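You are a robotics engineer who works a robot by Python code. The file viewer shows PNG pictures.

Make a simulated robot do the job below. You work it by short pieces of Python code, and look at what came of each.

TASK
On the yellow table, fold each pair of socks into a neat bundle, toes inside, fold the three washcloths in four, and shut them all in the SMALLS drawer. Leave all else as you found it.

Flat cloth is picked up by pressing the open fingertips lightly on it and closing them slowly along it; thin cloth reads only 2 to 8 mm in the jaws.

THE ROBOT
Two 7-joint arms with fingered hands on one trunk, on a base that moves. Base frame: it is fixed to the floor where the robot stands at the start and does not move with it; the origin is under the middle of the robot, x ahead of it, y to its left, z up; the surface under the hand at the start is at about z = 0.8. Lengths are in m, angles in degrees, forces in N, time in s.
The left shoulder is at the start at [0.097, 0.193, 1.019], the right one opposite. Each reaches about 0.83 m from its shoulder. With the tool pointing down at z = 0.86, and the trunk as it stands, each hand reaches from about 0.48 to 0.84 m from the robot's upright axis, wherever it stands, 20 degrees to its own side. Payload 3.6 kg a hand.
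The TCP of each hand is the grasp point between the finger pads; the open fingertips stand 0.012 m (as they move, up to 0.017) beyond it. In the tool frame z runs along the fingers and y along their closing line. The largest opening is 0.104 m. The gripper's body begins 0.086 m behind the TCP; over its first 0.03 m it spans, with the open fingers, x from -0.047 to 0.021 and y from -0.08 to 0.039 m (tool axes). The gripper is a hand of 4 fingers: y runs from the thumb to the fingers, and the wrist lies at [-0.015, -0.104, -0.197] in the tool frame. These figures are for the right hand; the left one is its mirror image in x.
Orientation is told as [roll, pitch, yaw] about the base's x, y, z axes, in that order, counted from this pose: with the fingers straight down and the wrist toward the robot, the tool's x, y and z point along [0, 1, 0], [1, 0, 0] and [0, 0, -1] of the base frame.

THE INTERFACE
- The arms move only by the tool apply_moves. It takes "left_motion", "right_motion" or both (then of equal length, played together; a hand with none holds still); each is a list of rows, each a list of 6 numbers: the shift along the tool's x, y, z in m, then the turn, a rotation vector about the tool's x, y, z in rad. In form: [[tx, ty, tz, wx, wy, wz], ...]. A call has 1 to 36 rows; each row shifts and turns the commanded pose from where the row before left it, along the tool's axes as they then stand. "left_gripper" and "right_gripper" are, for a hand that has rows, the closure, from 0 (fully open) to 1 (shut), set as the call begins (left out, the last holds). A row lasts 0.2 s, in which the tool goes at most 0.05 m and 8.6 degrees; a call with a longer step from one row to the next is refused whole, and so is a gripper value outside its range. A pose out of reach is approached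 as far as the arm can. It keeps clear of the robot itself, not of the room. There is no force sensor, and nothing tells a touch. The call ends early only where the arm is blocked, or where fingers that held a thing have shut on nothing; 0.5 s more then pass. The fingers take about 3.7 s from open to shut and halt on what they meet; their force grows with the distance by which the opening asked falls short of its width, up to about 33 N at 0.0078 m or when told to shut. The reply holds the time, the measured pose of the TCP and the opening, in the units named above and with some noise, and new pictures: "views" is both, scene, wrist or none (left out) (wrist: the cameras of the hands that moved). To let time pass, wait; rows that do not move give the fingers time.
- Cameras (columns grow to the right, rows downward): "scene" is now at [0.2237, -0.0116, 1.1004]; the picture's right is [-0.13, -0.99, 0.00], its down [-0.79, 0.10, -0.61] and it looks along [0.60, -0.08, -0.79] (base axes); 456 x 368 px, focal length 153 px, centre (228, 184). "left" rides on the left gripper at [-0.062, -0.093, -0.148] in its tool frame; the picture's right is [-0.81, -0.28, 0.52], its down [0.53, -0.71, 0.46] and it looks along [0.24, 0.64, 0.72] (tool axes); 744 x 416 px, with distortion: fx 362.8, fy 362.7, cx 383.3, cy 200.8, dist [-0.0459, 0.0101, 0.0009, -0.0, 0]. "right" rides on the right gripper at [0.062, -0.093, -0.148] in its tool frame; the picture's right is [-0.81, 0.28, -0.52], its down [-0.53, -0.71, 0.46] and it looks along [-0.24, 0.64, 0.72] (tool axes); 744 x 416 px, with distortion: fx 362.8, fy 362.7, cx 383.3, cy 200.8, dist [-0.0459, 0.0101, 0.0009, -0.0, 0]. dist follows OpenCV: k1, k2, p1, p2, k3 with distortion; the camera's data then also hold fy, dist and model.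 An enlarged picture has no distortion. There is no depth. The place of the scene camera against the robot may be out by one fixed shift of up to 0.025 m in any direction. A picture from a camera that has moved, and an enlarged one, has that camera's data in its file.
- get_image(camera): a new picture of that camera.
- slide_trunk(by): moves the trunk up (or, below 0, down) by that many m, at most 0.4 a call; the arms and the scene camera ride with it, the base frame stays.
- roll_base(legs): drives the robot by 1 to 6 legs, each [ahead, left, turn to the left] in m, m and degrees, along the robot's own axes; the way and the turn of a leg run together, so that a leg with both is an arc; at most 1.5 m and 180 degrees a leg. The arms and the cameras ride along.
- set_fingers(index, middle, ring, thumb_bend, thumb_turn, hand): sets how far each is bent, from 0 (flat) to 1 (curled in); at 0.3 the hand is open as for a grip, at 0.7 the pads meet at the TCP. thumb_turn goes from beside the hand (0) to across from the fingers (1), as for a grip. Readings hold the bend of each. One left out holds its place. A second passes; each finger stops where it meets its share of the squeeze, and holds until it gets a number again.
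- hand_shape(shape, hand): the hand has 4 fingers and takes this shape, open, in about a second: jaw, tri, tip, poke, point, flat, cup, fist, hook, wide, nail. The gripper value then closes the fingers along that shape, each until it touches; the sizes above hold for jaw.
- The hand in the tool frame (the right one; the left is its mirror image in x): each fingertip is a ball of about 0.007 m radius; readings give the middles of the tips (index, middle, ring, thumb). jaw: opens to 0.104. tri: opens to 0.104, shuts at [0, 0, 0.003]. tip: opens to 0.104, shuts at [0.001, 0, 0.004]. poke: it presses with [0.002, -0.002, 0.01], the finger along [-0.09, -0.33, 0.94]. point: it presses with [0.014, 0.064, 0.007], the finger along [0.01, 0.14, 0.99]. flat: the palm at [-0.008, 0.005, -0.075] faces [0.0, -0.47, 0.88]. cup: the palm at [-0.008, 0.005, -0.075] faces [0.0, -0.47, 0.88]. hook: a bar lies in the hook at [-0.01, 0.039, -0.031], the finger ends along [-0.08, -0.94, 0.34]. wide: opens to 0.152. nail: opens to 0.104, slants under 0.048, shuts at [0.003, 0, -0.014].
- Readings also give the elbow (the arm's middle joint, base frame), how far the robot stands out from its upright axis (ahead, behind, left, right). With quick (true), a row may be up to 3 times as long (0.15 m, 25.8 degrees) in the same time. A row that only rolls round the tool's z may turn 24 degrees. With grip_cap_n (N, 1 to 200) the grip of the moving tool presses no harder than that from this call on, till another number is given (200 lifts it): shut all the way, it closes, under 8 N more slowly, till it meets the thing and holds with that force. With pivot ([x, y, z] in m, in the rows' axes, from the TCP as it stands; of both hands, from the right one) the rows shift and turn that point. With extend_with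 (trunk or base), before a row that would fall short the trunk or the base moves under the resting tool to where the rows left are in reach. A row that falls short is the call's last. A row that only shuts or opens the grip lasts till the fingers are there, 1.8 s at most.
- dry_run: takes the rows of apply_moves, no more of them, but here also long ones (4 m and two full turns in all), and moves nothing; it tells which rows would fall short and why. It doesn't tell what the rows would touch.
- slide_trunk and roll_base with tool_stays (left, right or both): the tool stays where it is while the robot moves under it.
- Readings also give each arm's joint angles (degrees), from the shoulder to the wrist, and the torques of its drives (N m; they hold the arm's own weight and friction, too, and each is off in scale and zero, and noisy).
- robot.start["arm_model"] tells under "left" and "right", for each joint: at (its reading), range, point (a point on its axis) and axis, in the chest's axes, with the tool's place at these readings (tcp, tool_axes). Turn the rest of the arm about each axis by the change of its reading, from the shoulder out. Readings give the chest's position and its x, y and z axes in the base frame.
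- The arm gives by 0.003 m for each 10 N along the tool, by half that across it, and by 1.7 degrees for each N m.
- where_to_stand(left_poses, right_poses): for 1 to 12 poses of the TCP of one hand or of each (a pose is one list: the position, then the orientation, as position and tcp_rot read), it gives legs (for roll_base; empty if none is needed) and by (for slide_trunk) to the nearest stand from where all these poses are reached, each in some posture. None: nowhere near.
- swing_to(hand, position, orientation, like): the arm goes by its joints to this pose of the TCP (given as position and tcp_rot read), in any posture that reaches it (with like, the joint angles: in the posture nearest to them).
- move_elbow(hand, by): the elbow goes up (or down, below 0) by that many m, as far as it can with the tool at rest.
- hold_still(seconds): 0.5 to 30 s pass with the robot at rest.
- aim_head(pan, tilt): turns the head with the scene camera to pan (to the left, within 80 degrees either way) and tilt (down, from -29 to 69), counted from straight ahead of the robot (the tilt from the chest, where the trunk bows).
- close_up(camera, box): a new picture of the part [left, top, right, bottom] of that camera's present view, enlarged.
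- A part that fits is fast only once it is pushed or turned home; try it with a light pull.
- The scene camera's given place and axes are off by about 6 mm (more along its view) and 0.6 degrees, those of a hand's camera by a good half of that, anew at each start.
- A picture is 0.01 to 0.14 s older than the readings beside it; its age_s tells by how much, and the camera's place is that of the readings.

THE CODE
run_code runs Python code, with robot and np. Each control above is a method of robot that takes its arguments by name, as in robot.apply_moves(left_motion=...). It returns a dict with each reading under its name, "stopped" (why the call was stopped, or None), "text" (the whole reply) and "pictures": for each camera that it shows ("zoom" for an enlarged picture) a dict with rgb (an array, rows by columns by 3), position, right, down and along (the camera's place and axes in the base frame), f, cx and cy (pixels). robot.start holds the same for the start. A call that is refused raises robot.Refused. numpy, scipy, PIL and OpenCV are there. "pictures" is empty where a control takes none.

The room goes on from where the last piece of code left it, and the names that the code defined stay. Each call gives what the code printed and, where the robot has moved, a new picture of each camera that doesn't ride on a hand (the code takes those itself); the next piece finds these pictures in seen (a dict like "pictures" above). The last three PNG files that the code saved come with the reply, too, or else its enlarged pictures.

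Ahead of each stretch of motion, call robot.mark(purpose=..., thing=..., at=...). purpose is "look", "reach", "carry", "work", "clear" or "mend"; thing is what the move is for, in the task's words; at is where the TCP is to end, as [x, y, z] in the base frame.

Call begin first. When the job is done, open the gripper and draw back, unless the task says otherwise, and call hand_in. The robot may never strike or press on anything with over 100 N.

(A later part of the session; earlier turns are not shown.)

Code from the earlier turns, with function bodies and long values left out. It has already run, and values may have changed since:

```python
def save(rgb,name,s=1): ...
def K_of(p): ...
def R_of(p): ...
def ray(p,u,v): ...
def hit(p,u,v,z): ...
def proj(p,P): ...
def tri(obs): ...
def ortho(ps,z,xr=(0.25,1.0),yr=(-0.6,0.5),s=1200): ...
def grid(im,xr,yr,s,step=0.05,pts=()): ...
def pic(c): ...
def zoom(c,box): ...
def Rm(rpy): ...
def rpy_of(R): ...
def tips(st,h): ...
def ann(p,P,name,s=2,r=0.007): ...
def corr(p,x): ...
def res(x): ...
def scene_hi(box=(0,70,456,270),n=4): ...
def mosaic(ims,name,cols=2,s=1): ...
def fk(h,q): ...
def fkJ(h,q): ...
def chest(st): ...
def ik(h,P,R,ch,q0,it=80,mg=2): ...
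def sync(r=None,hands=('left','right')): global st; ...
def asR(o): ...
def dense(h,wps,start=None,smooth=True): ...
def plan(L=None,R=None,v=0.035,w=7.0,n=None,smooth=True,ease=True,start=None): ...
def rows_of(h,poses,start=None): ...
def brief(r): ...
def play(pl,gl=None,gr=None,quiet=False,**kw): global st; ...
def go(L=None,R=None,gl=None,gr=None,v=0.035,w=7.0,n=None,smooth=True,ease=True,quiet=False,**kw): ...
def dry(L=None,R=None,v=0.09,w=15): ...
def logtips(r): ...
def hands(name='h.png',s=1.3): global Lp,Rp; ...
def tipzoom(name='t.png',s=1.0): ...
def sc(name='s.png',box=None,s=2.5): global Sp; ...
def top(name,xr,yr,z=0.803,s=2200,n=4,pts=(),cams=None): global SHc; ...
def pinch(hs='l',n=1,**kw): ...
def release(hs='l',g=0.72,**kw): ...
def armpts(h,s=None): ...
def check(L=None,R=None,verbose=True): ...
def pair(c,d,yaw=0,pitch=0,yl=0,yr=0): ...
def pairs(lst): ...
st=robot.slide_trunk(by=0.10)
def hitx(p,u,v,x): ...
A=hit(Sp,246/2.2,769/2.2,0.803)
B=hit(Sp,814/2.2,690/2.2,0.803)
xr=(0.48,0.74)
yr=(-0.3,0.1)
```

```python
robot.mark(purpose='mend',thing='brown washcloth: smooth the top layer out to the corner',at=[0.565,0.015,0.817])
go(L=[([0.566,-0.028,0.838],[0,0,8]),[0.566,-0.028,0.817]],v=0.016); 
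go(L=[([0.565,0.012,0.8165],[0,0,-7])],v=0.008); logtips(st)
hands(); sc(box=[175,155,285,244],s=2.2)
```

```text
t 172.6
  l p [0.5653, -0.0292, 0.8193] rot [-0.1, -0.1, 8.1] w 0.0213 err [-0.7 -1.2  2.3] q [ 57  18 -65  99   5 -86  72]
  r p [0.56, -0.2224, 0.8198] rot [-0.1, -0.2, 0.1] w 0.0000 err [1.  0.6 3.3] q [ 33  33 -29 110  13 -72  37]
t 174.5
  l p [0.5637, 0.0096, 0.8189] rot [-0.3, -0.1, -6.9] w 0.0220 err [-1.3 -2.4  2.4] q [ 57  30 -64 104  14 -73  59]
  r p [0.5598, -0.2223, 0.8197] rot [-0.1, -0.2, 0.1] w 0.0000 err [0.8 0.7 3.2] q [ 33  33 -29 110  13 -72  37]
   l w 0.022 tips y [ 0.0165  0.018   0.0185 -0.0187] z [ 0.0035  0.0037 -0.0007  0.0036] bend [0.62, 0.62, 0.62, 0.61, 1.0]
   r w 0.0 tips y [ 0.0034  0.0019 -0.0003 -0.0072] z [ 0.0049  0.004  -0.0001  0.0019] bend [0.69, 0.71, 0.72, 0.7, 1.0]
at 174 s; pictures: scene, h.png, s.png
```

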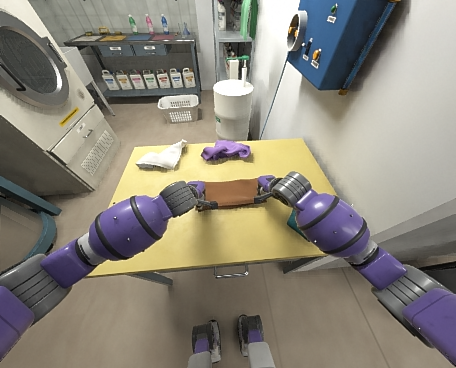

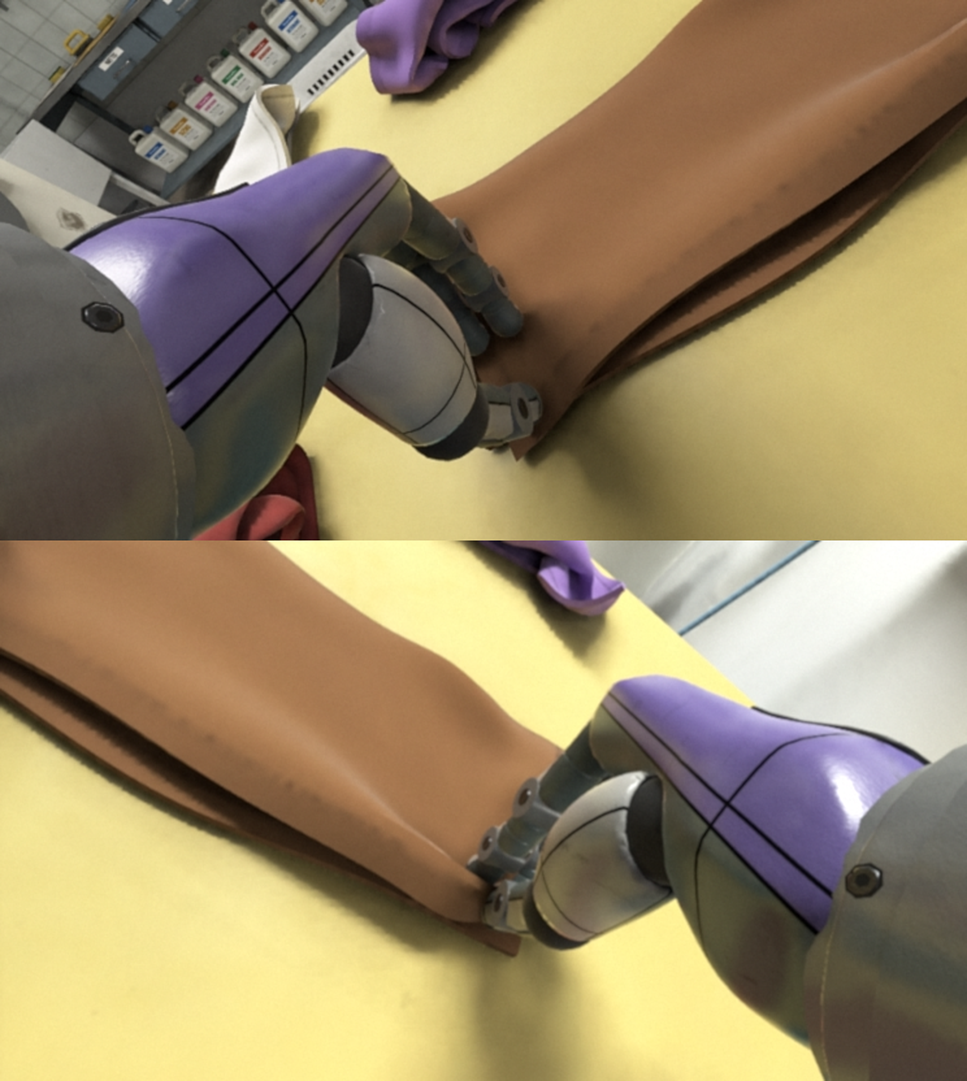

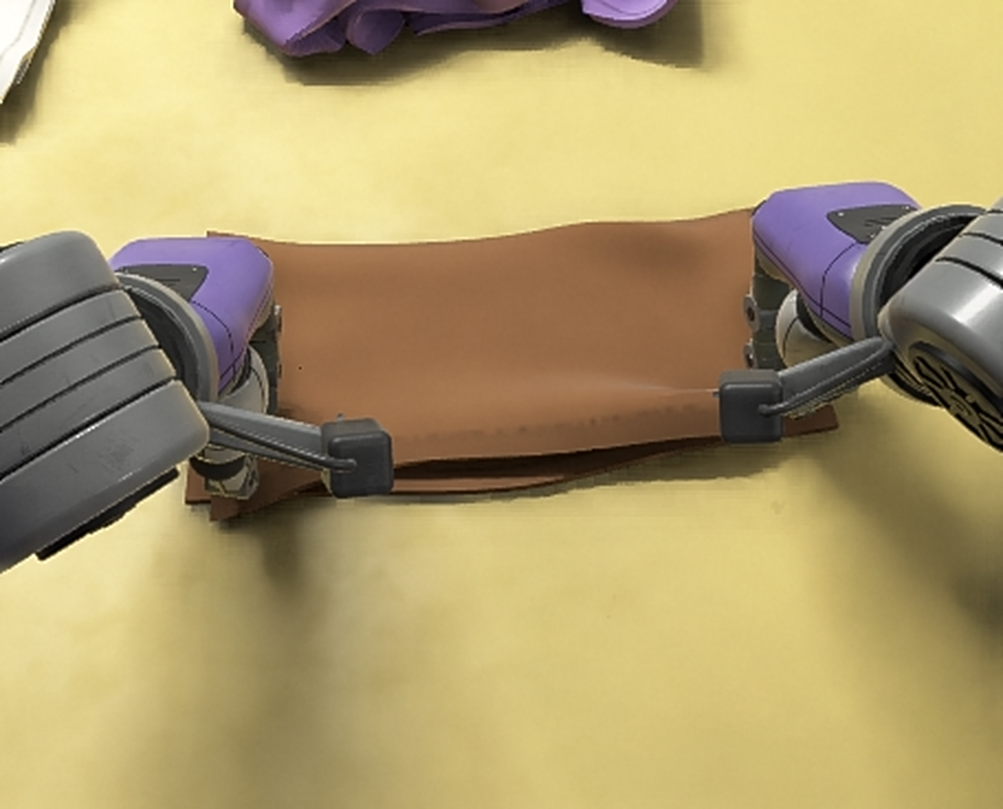

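```python
go(L=[[0.569,0.019,0.8168]],n=1,quiet=True)
robot.mark(purpose='clear',thing='brown washcloth',at=[0.57,-0.24,0.88])
release('r',0.7)
go(L=[[0.569,0.021,0.85],([0.56,0.15,0.91],[0,0,-25])],R=[[0.559,-0.225,0.85],([0.56,-0.25,0.90],[0,0,30])],gr=0.6)
sc(box=[175,155,285,244],s=2.2); top('o.png',(0.48,0.74),(-0.3,0.1),z=0.807,s=3000); hands()
```

```text
t 176.5
  l p [0.5681, 0.018, 0.819] rot [-0.2, -0.1, -6.7] w 0.0220 err [-0.9 -1.   2.2] q [ 57  30 -64 104  14 -72  58]
  r p [0.5594, -0.2224, 0.8189] rot [-0.2, -0.2, 0.2] w 0.0381 err [0.4 0.6 2.4] q [ 33  33 -29 110  13 -72  37]
   l w 0.022 tips y [ 0.0184  0.0179  0.0185 -0.0187] z [ 0.0039  0.0027 -0.0007  0.0038] bend [0.62, 0.62, 0.62, 0.61, 1.0]
   r w 0.0381 tips y [ 0.0291  0.0256  0.0226 -0.0238] z [0.004  0.0028 0.0001 0.0029] bend [0.54, 0.56, 0.58, 0.57, 1.0]
t 178.4
  l p [0.5589, 0.1495, 0.9109] rot [-0.2, 0.1, -24.6] w 0.0211 err [-1.1 -0.5  0.9] q [ 63  59 -57 116  49 -58  29]
  r p [0.5611, -0.2496, 0.9016] rot [-0.1, 0.0, 30.3] w 0.0413 err [1.1 0.4 1.6] q [ 41  48 -25 113  50 -68   4]
at 178 s; pictures: scene, s.png, o.png, h.png
```

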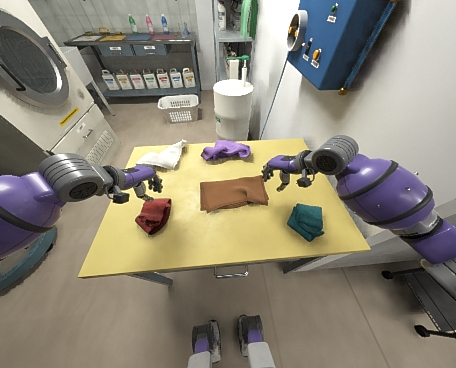

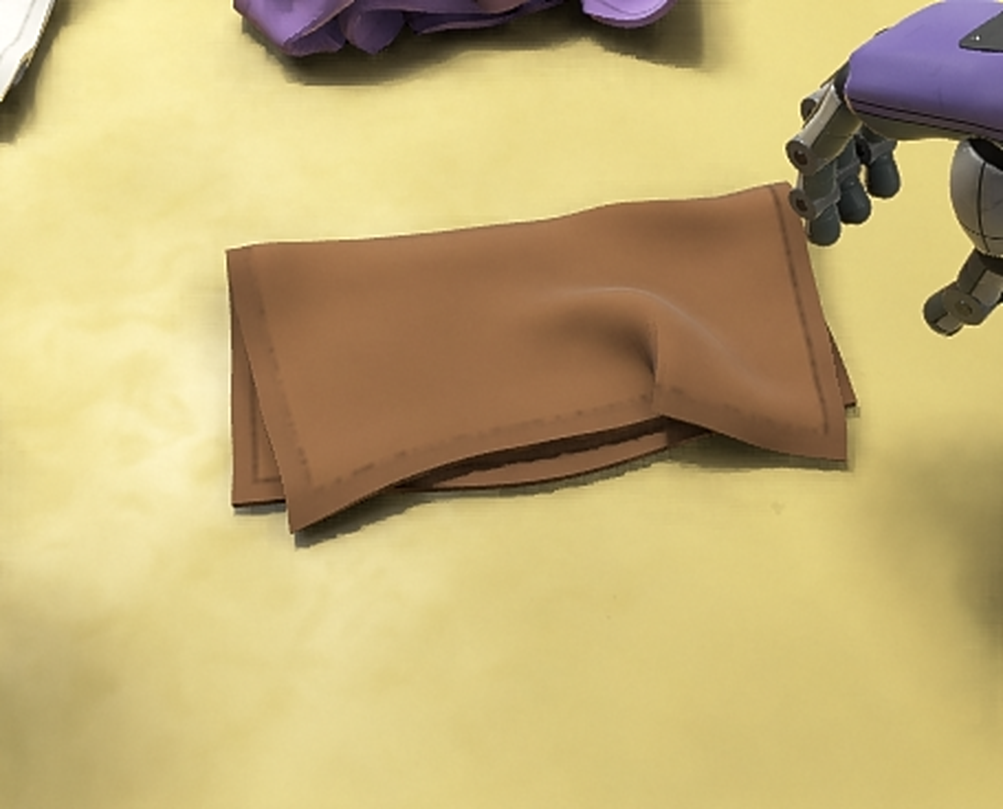

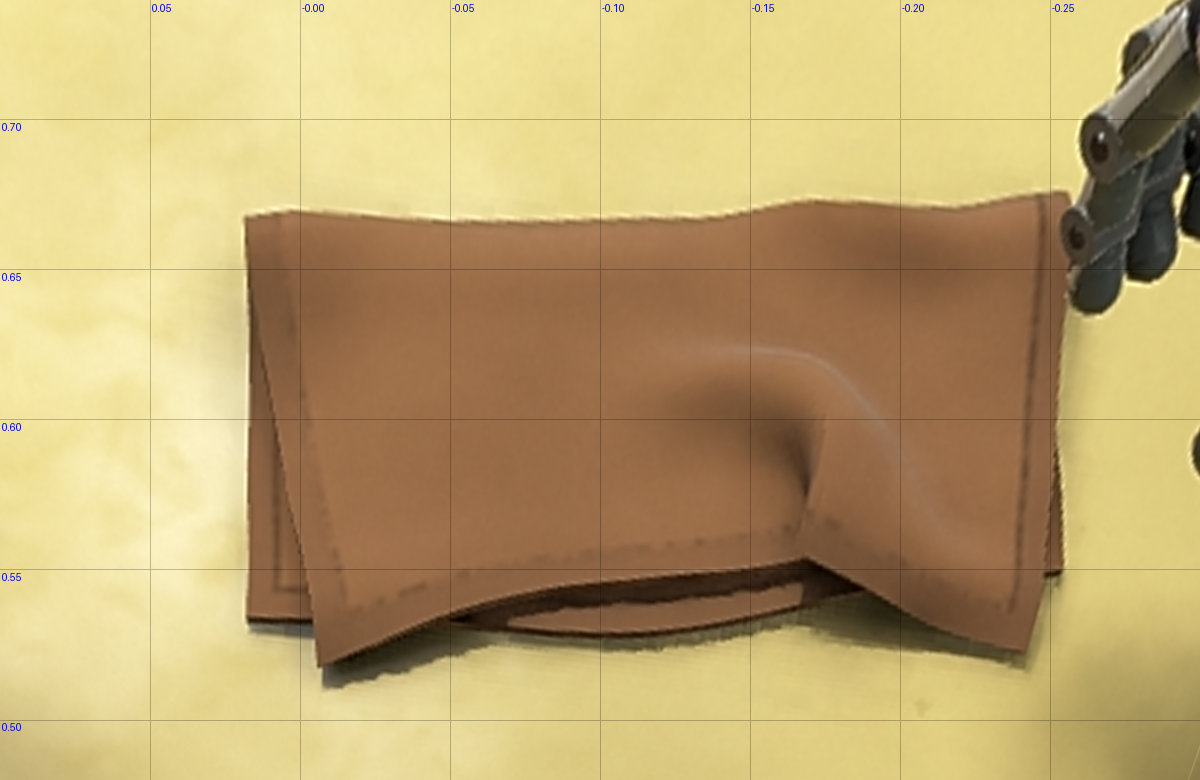

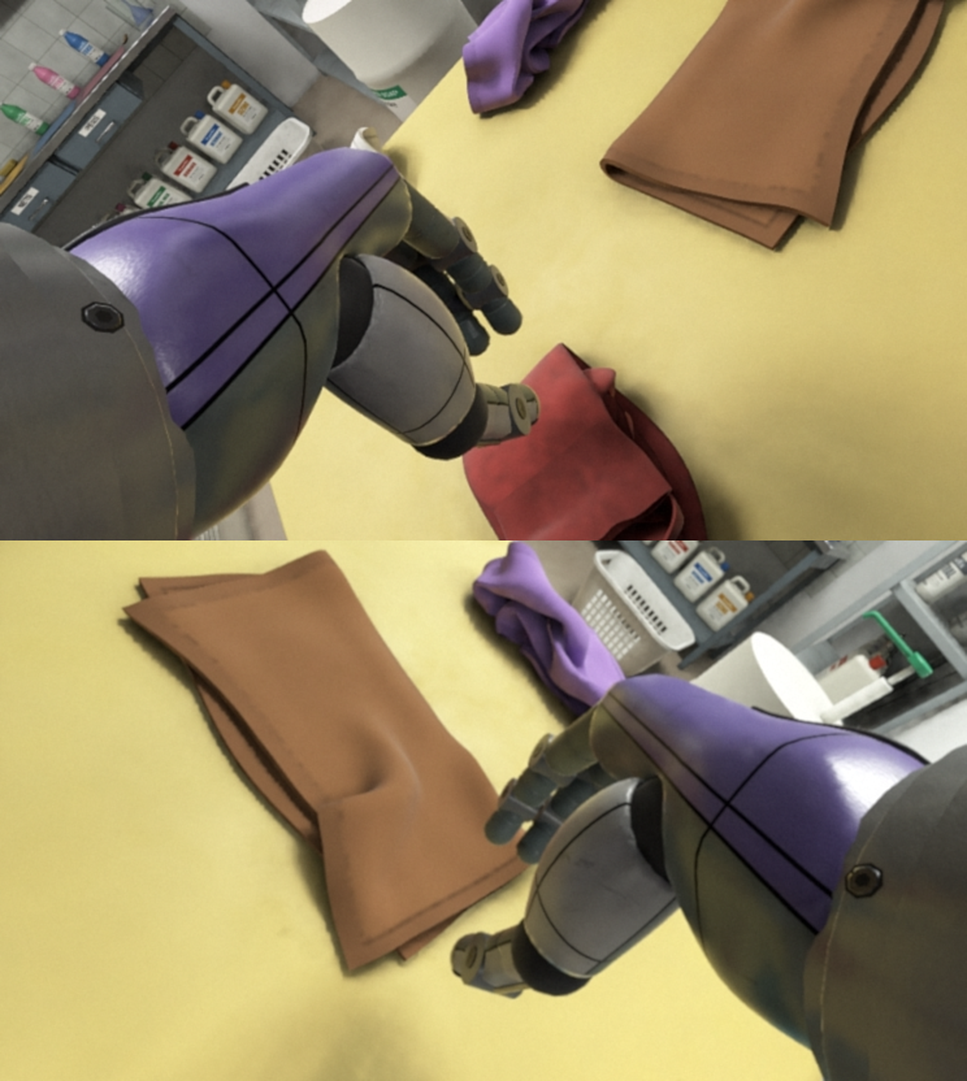

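```python
robot.mark(purpose='work',thing='brown washcloth: smooth the first fold',at=[0.567,-0.003,0.817])
go(L=[[0.556,0.02,0.865],([0.555,-0.028,0.838],[0,0,4]),[0.555,-0.028,0.8175]],R=[[0.56,-0.235,0.865],([0.56,-0.22,0.838],[0,0,0]),[0.56,-0.22,0.8175]],gr=0.8,v=0.025)
go(L=[([0.565,-0.004,0.8175],[0,0,-5])],v=0.008,quiet=True)
go(R=[([0.567,-0.231,0.8175],[0,0,4])],v=0.008)
hands(); sc(box=[175,155,285,244],s=2.2)
```

```text
t 180.9
  l p [0.5538, -0.0291, 0.8198] rot [-0.2, -0.1, 4.2] w 0.0211 err [-1.2 -1.1  2.3] q [ 58  21 -67 102   7 -85  71]
  r p [0.5602, -0.2198, 0.8196] rot [-0.3, -0.2, -0.1] w 0.0196 err [0.2 0.2 2.1] q [ 34  33 -30 110  13 -72  38]
t 183.8
  l p [0.5638, -0.0051, 0.8198] rot [-0.1, -0.2, -4.8] w 0.0219 err [-1.2 -1.1  2.3] q [ 59  27 -66 103  12 -76  62]
  r p [0.5677, -0.2308, 0.8191] rot [0.0, -0.3, 3.9] w 0.0213 err [0.7 0.2 1.6] q [ 34  36 -30 108  18 -68  33]
at 184 s; pictures: scene, h.png, s.png
```

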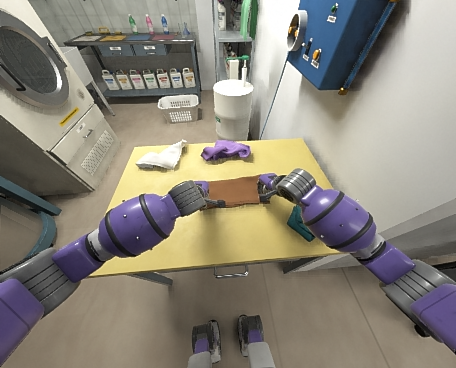

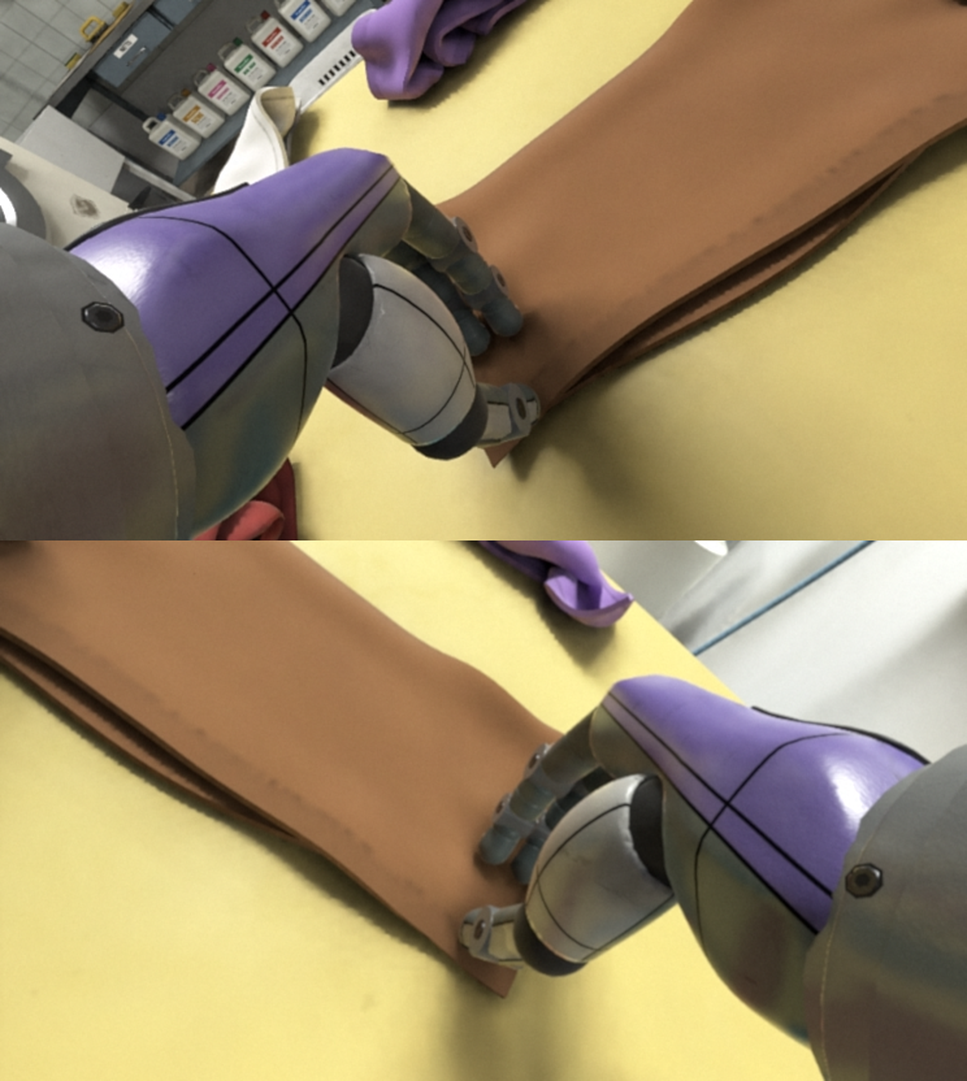

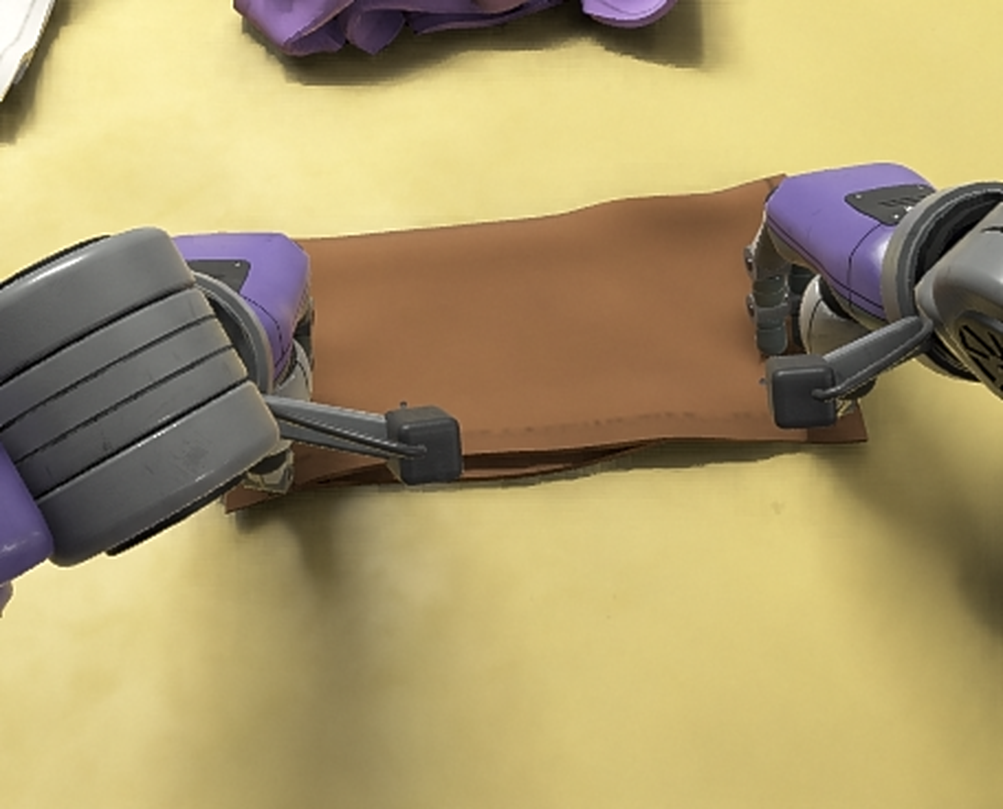

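```python
robot.mark(purpose='clear',thing='brown washcloth',at=[0.56,0.19,0.92])
go(L=[[0.565,-0.004,0.826]],n=2,quiet=True)
go(L=[[0.565,0.0,0.855],([0.55,0.2,0.93],[0,0,-35])],R=[[0.567,-0.231,0.835],([0.585,-0.2,0.895],[0,0,55])],gr=0.6)
sc(box=[175,155,285,244],s=2.2); top('o.png',(0.48,0.74),(-0.3,0.1),z=0.807,s=3000); hands()
Rw=[([0.6,-0.03,0.87],[0,0,85]),[0.6,-0.005,0.816],([0.6,-0.12,0.93],[0,-20,85]),([0.6,-0.24,0.83],[0,-35,85])]
dry(R=Rw); check(R=Rw)
```

```text
t 187.0
  l p [0.5491, 0.1993, 0.9311] rot [-0.1, -0.3, -34.7] w 0.0216 err [-0.9 -0.7  1.1] q [ 64  69 -55 114  68 -50   6]
  r p [0.5854, -0.1996, 0.8961] rot [-0.2, -0.1, 55.0] w 0.0387 err [0.4 0.4 1.1] q [ 55  42 -36  99  67 -68 -23]
7 rows: every row is in reach
right fingertips at the last pose, as now bent (base frame): [[0.597, -0.214, 0.844], [0.614, -0.216, 0.844], [0.631, -0.219, 0.848], [0.599, -0.261, 0.813]]
right clear: wall 0.076 box 0.094 table 0.062 ikerr 0.0004 q [  63   27  -24   31  109  -91 -110] elbow [ 0.34 -0.37  1.05]
at 187 s; pictures: scene, s.png, o.png, h.png
```

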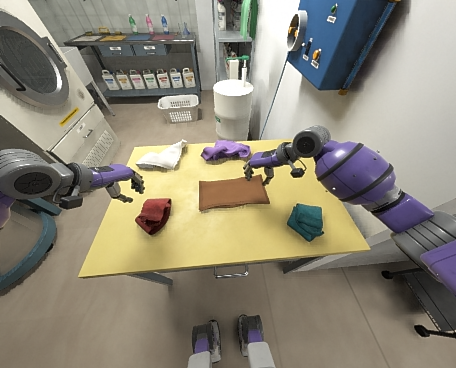

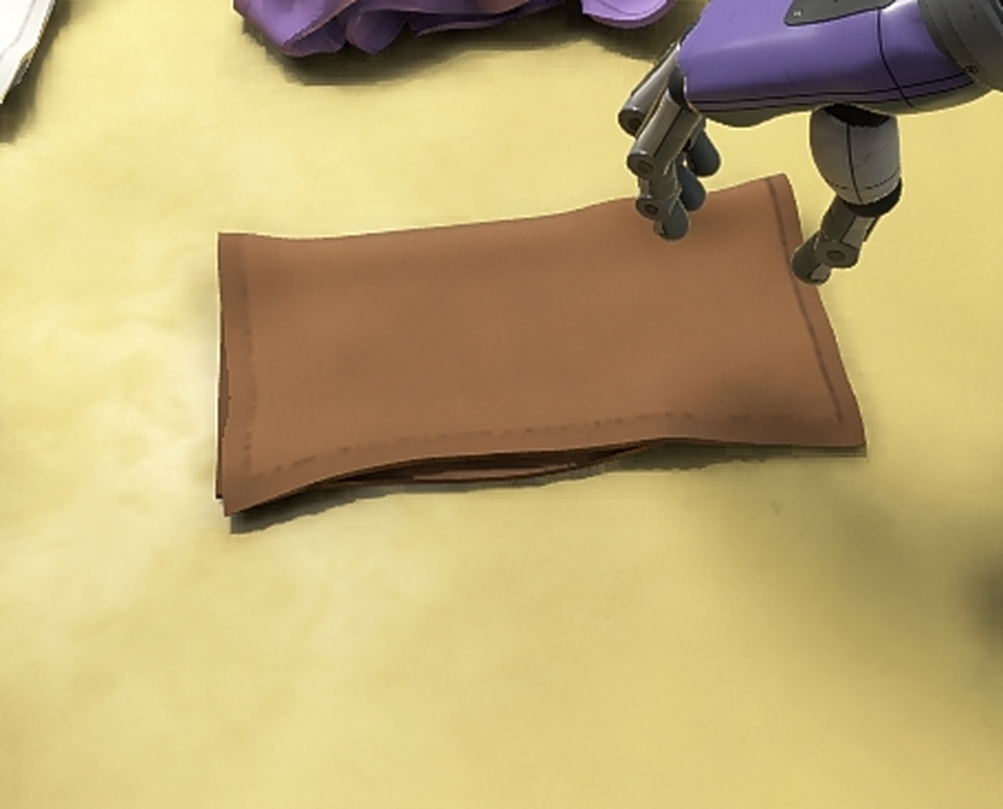

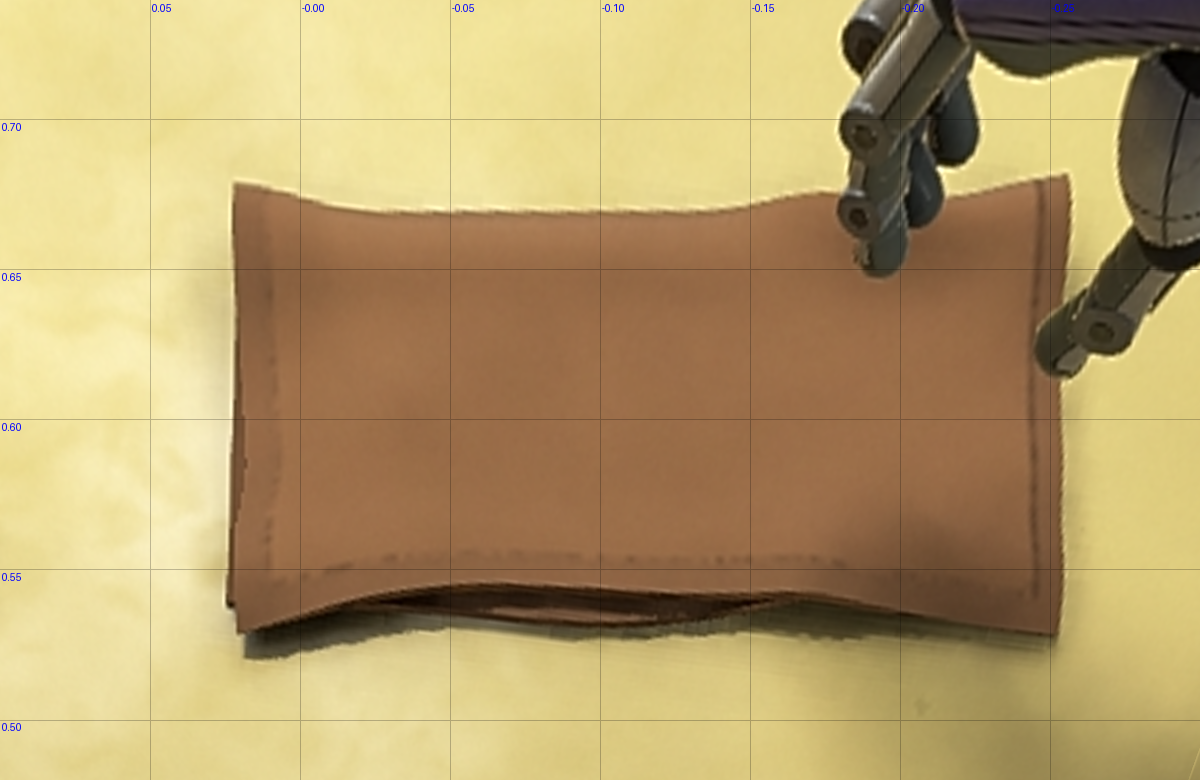

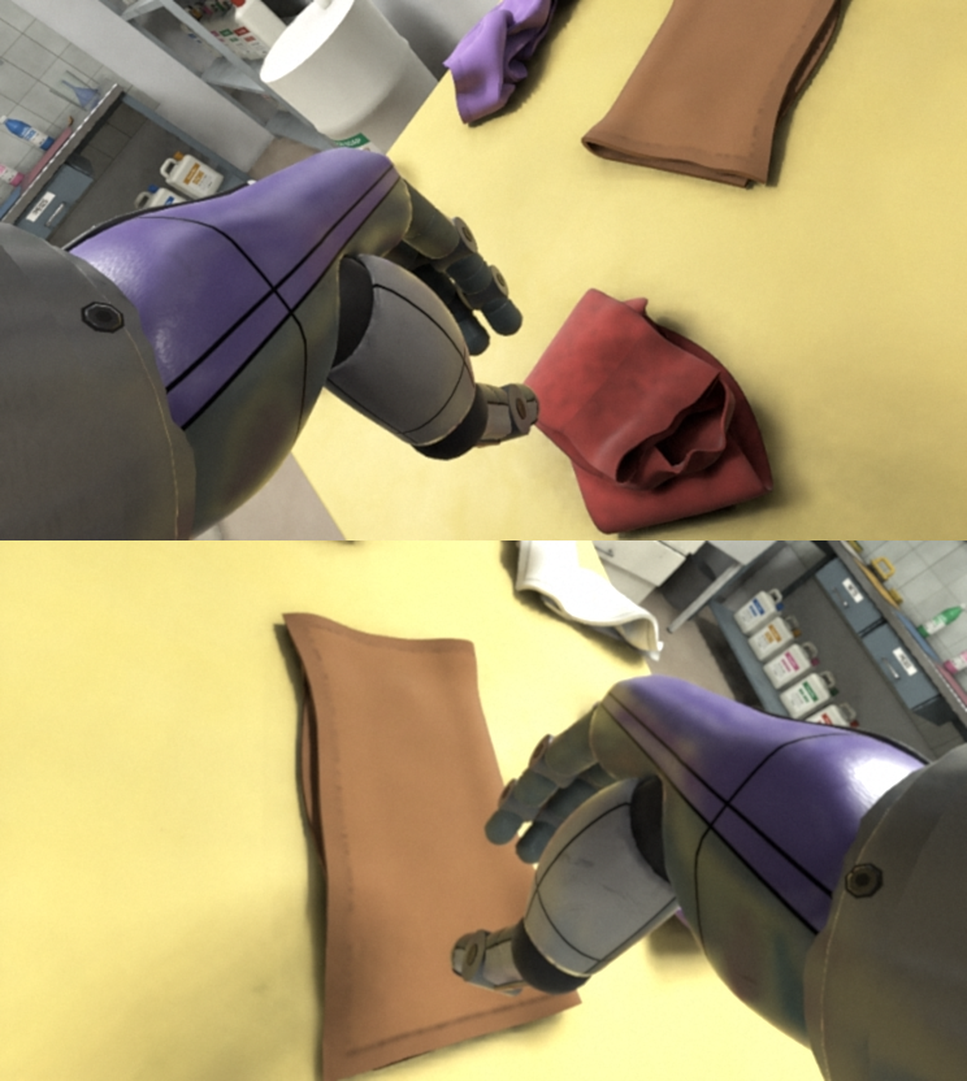

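```python
robot.mark(purpose='reach',thing='brown washcloth: left end',at=[0.592,0.002,0.814])
Rw=[[0.592,-0.05,0.875],([0.592,0.002,0.84],[0,6,88]),[0.592,0.002,0.8125]]
dry(R=Rw)
go(R=Rw,v=0.028); logtips(st)
a=zoom('right',[206,170,506,400])['rgb']; b=zoom('left',[420,60,620,180])['rgb']
robot.mark(purpose='work',thing='brown washcloth: second fold',at=[0.592,-0.235,0.83])
pinch('r',grip_cap_n=12); print(st['right_fingertips'])
mosaic([a,b,zoom('right',[206,170,506,400])['rgb'],zoom('left',[420,60,620,180])['rgb']],'t.png')
```

```text
3 rows: every row is in reach
right fingertips at the last pose, as now bent (base frame): [[0.588, 0.029, 0.807], [0.605, 0.029, 0.807], [0.622, 0.03, 0.811], [0.592, -0.026, 0.814]]
t 189.5
  l p [0.5484, 0.1993, 0.9311] rot [0.0, -0.3, -34.7] w 0.0216 err [-1.6 -0.7  1.1] q [ 64  69 -55 114  68 -50   7]
  r p [0.5922, 0.0029, 0.8152] rot [0.0, 5.7, 88.0] w 0.0390 err [0.2 0.9 2.7] q [ 69   8 -54  63  65 -70 -52]
   l w 0.0216 tips y [ 0.0178  0.0169  0.0185 -0.0196] z [ 0.0039  0.0041 -0.0007  0.0027] bend [0.62, 0.62, 0.62, 0.61, 1.0]
   r w 0.039 tips y [ 0.0263  0.027   0.0285 -0.0291] z [0.0037 0.0041 0.     0.0034] bend [0.54, 0.54, 0.54, 0.55, 1.0]
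t 192.0
  l p [0.5486, 0.1992, 0.9311] rot [0.0, -0.3, -34.7] w 0.0216 err [-1.4 -0.8  1.1] q [ 64  69 -55 114  68 -50   7]
  r p [0.5927, 0.0031, 0.8149] rot [-0.2, 6.0, 88.0] w 0.0000 err [0.7 1.1 2.4] q [ 69   8 -54  63  64 -70 -51]
   l w 0.0216 tips y [ 0.0178  0.0169  0.0185 -0.0196] z [ 0.0039  0.0041 -0.0007  0.0027] bend [0.62, 0.62, 0.62, 0.61, 1.0]
   r w 0.0 tips y [ 0.0029  0.0032  0.0016 -0.0154] z [0.0046 0.0033 0.001  0.0029] bend [0.7, 0.71, 0.71, 0.64, 1.0]
[[0.0049, 0.0029, 0.0046], [-0.0113, 0.0032, 0.0033], [-0.0277, 0.0016, 0.001], [-0.0017, -0.0154, 0.0029]]
at 192 s; pictures: scene, t.png
```

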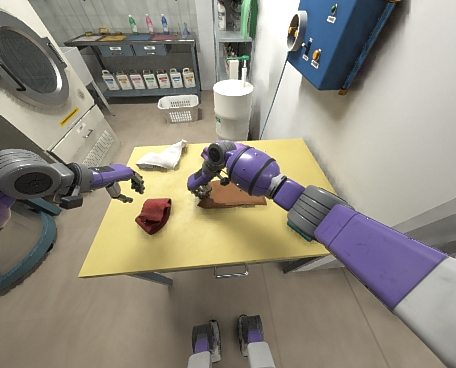

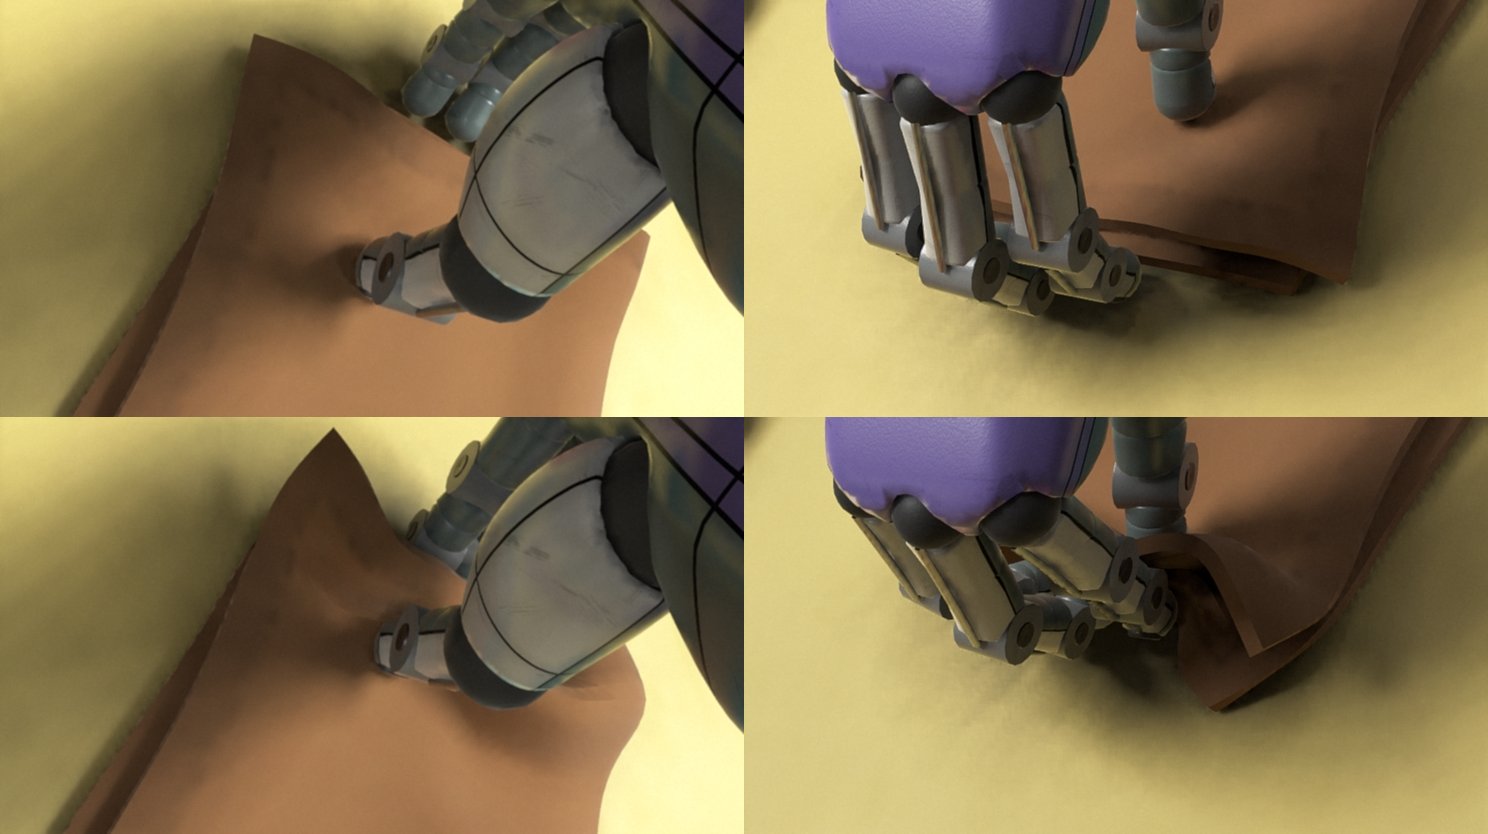

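```python
robot.mark(purpose='work',thing='brown washcloth: second fold',at=[0.592,-0.235,0.83])
go(R=[([0.592,-0.004,0.84],[0,3,88]),([0.592,-0.04,0.885],[0,-5,88])],v=0.018); logtips(st)
hands(); sc(box=[175,155,285,244],s=2.2)
```

```text
t 193.6
  l p [0.5489, 0.1995, 0.9309] rot [-0.1, -0.2, -34.7] w 0.0216 err [-1.1 -0.5  0.9] q [ 64  69 -55 114  68 -50   7]
  r p [0.5917, -0.0402, 0.8864] rot [-0.3, -5.0, 88.0] w 0.0000 err [-0.3 -0.2  1.4] q [ 66  19 -45  78  75 -74 -53]
   l w 0.0216 tips y [ 0.0178  0.0169  0.0185 -0.0196] z [ 0.0039  0.0041 -0.0007  0.0027] bend [0.62, 0.62, 0.62, 0.61, 1.0]
   r w 0.0 tips y [ 0.0029  0.0032 -0.0002 -0.015 ] z [0.0046 0.0033 0.0006 0.0025] bend [0.7, 0.71, 0.71, 0.65, 1.0]
at 194 s; pictures: scene, h.png, s.png
```

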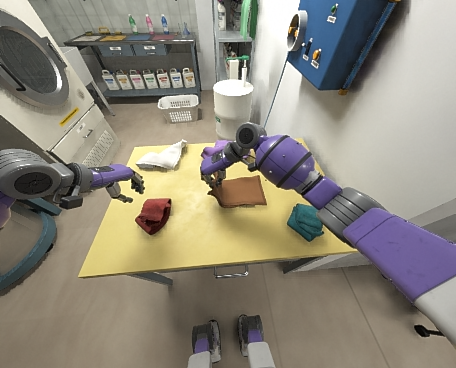

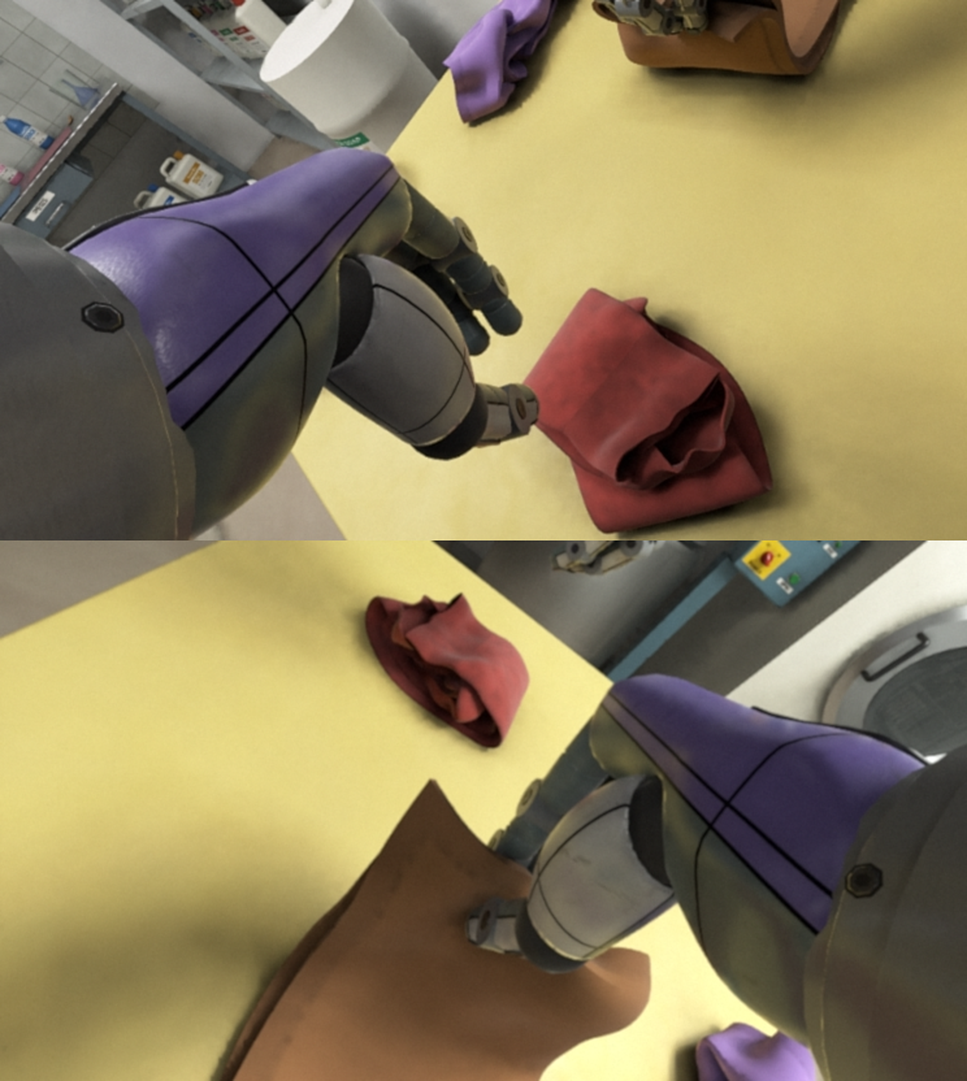

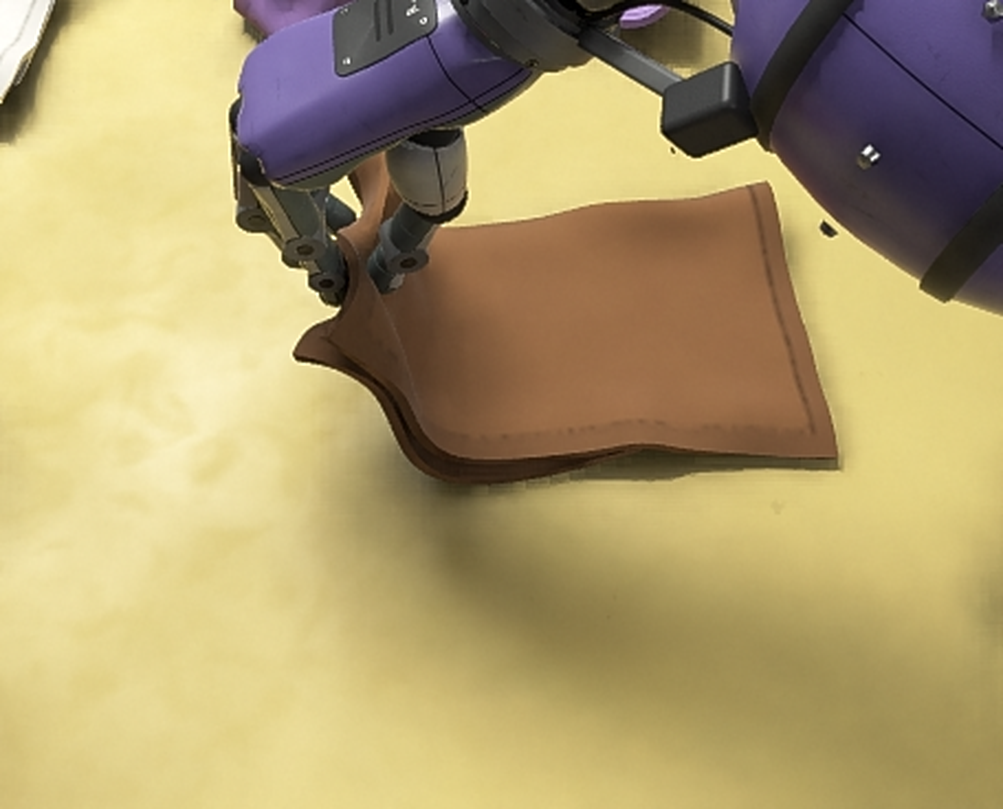

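```python
Rw=[([0.591,-0.10,0.908],[0,-18,88]),([0.59,-0.16,0.888],[0,-30,88]),([0.589,-0.2,0.845],[0,-36,88])]
check(R=Rw)
go(R=Rw,L=[[0.55,0.16,0.93],[0.55,0.12,0.925],([0.55,0.08,0.92],[0,0,-45])],v=0.018); logtips(st)
hands(); sc(box=[195,160,285,233],s=2.2)
```

```text
right clear: wall 0.114 box 0.106 table 0.073 ikerr 0.0004 q [  57   27  -24   46  109  -88 -102] elbow [ 0.32 -0.37  1.03]
t 197.3
  l p [0.549, 0.0799, 0.9214] rot [0.0, 0.0, -44.7] w 0.0216 err [-1.  -0.1  1.4] q [ 69  52 -60 114  59 -58  11]
  r p [0.5901, -0.201, 0.846] rot [-0.4, -35.9, 88.2] w 0.0000 err [ 1.1 -1.   1. ] q [  58   27  -23   46  109  -88 -102]
   l w 0.0216 tips y [ 0.0178  0.0169  0.0185 -0.0196] z [ 0.0039  0.0041 -0.0007  0.0027] bend [0.62, 0.62, 0.62, 0.61, 1.0]
   r w 0.0 tips y [ 0.0033  0.0029 -0.0002 -0.0141] z [0.0035 0.0047 0.0006 0.0031] bend [0.7, 0.71, 0.71, 0.65, 1.0]
at 198 s; pictures: scene, h.png, s.png
```

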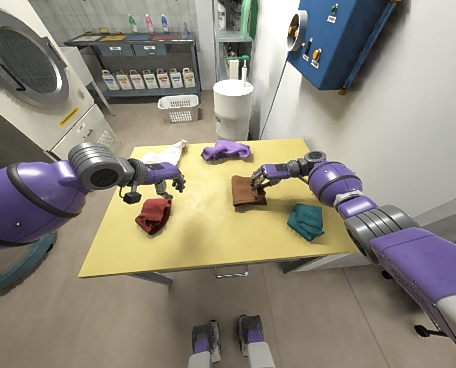

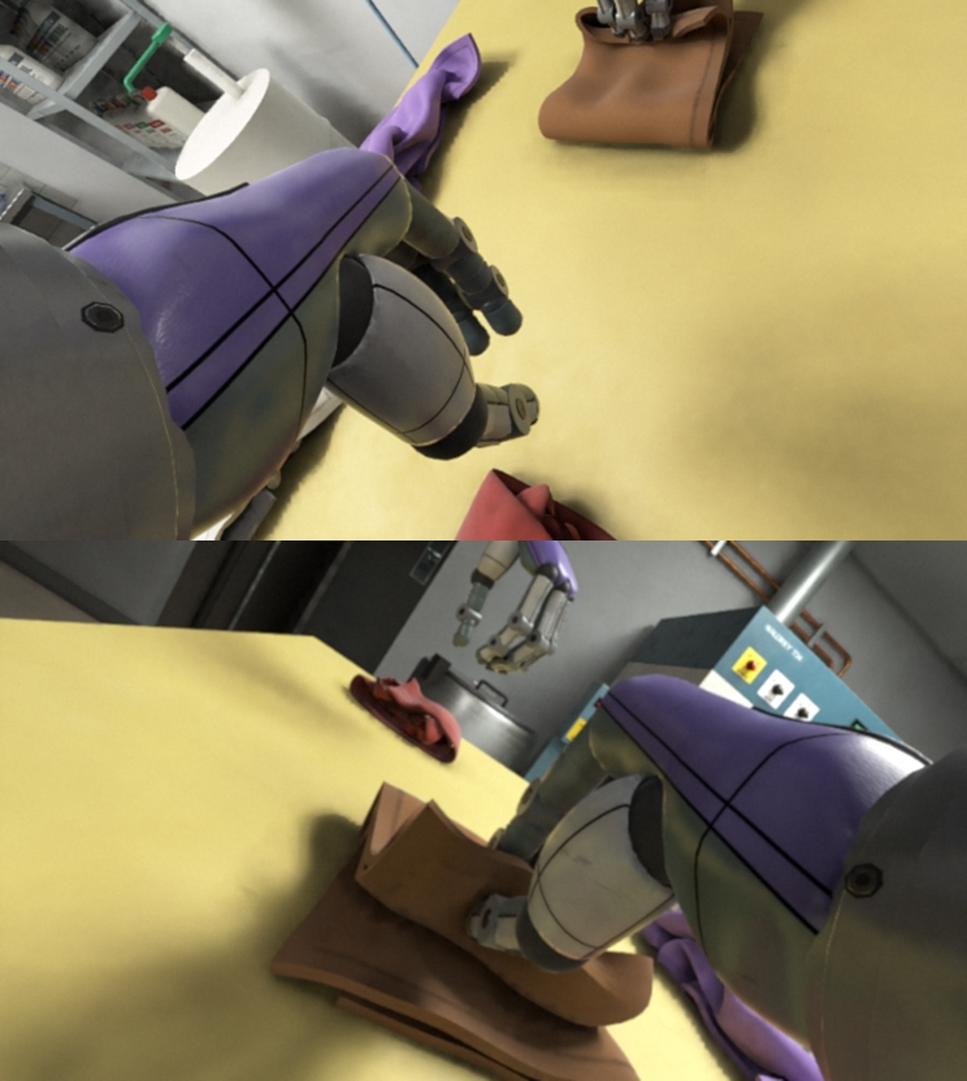

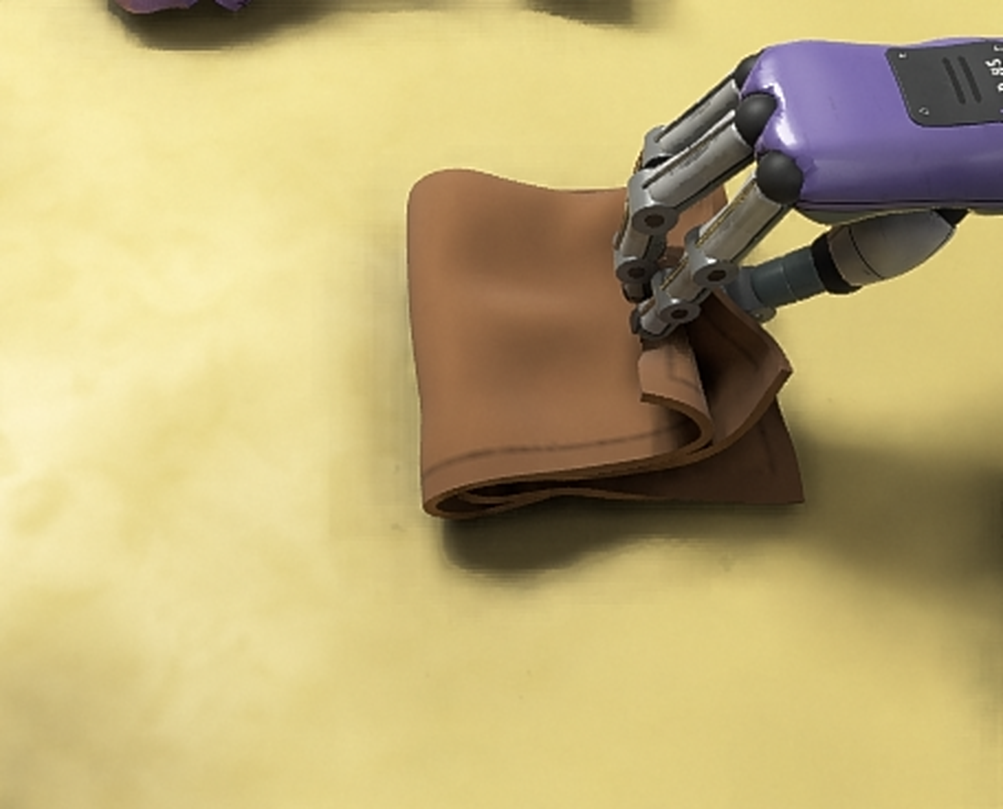

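```python
for n,uv,z in [('fold mid',(413,350),0.815),('fold near',(423,505),0.815),('fold far',(408,195),0.815),('right near corner',(803,500),0.807),('right far',(722,190),0.807),('flap bend near',(708,440),0.825),('outer corner',(643,398),0.855),('inner corner',(790,372),0.86)]:
    print(n,hit(Sp,uv[0]/2.2,uv[1]/2.2,z).round(3))
print('tri outer',tri([(Sp,643/2.2,398/2.2),(Rp,384/1.3,(783-540)/1.3)]))
print('tri inner',tri([(Sp,790/2.2,372/2.2),(Rp,430/1.3,(800-540)/1.3)]))
print('tri lower',tri([(Sp,803/2.2,500/2.2),(Rp,272/1.3,(970-540)/1.3)]))
```

```text
fold mid [ 0.599 -0.113  0.815]
fold near [ 0.535 -0.107  0.815]
fold far [ 0.671 -0.121  0.815]
right near corner [ 0.525 -0.24   0.807]
right far [ 0.664 -0.246  0.807]
flap bend near [ 0.542 -0.208  0.825]
outer corner [ 0.544 -0.181  0.855]
inner corner [ 0.545 -0.23   0.86 ]
tri outer (array([ 0.53820464, -0.18080495,  0.85542672]), [np.float64(0.0047864926525650366), np.float64(0.004786492652565088)])
tri inner (array([ 0.54253862, -0.22719212,  0.86953382]), [np.float64(0.002896714263069037), np.float64(0.002896714263069134)])
tri lower (array([ 0.53030877, -0.24103007,  0.80310324]), [np.float64(0.003412788335021507), np.float64(0.0034127883350217447)])
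at 198 s; pictures: none, as the robot has not moved
```

```python
go(R=[([0.587,-0.203,0.836],[0,-33,88])],n=1,quiet=True)
release('r',0.78)
mosaic([zoom('right',[206,130,506,400])['rgb'],zoom('scene',[220,165,280,213])['rgb']],'a.png')
go(R=[([0.587,-0.232,0.834],[0,-18,88]),([0.587,-0.262,0.834],[0,-12,88]),([0.587,-0.285,0.85],[0,-10,85])],v=0.012)
hands(); sc(box=[195,160,285,233],s=2.2)
```

```text
t 199.6
  l p [0.549, 0.0799, 0.9214] rot [0.0, 0.0, -44.7] w 0.0216 err [-1.  -0.1  1.4] q [ 69  52 -60 114  59 -58  11]
  r p [0.5881, -0.2037, 0.8374] rot [-0.1, -33.0, 88.1] w 0.0254 err [ 1.1 -0.7  1.4] q [  57   28  -24   48  107  -87 -101]
   l w 0.0216 tips y [ 0.0178  0.0169  0.0185 -0.0196] z [ 0.0039  0.0041 -0.0007  0.0027] bend [0.62, 0.62, 0.62, 0.61, 1.0]
   r w 0.0254 tips y [ 0.0181  0.0193  0.0175 -0.0196] z [0.0042 0.003  0.0001 0.0034] bend [0.61, 0.61, 0.62, 0.6, 1.0]
t 203.0
  l p [0.549, 0.08, 0.9213] rot [0.0, 0.0, -44.7] w 0.0216 err [-1.  -0.   1.3] q [ 69  52 -60 114  59 -58  11]
  r p [0.588, -0.2858, 0.8515] rot [-0.1, -9.8, 84.9] w 0.0164 err [ 1.  -0.8  1.5] q [ 58  40 -30  65  95 -82 -85]
at 203 s; pictures: scene, a.png, h.png, s.png
```

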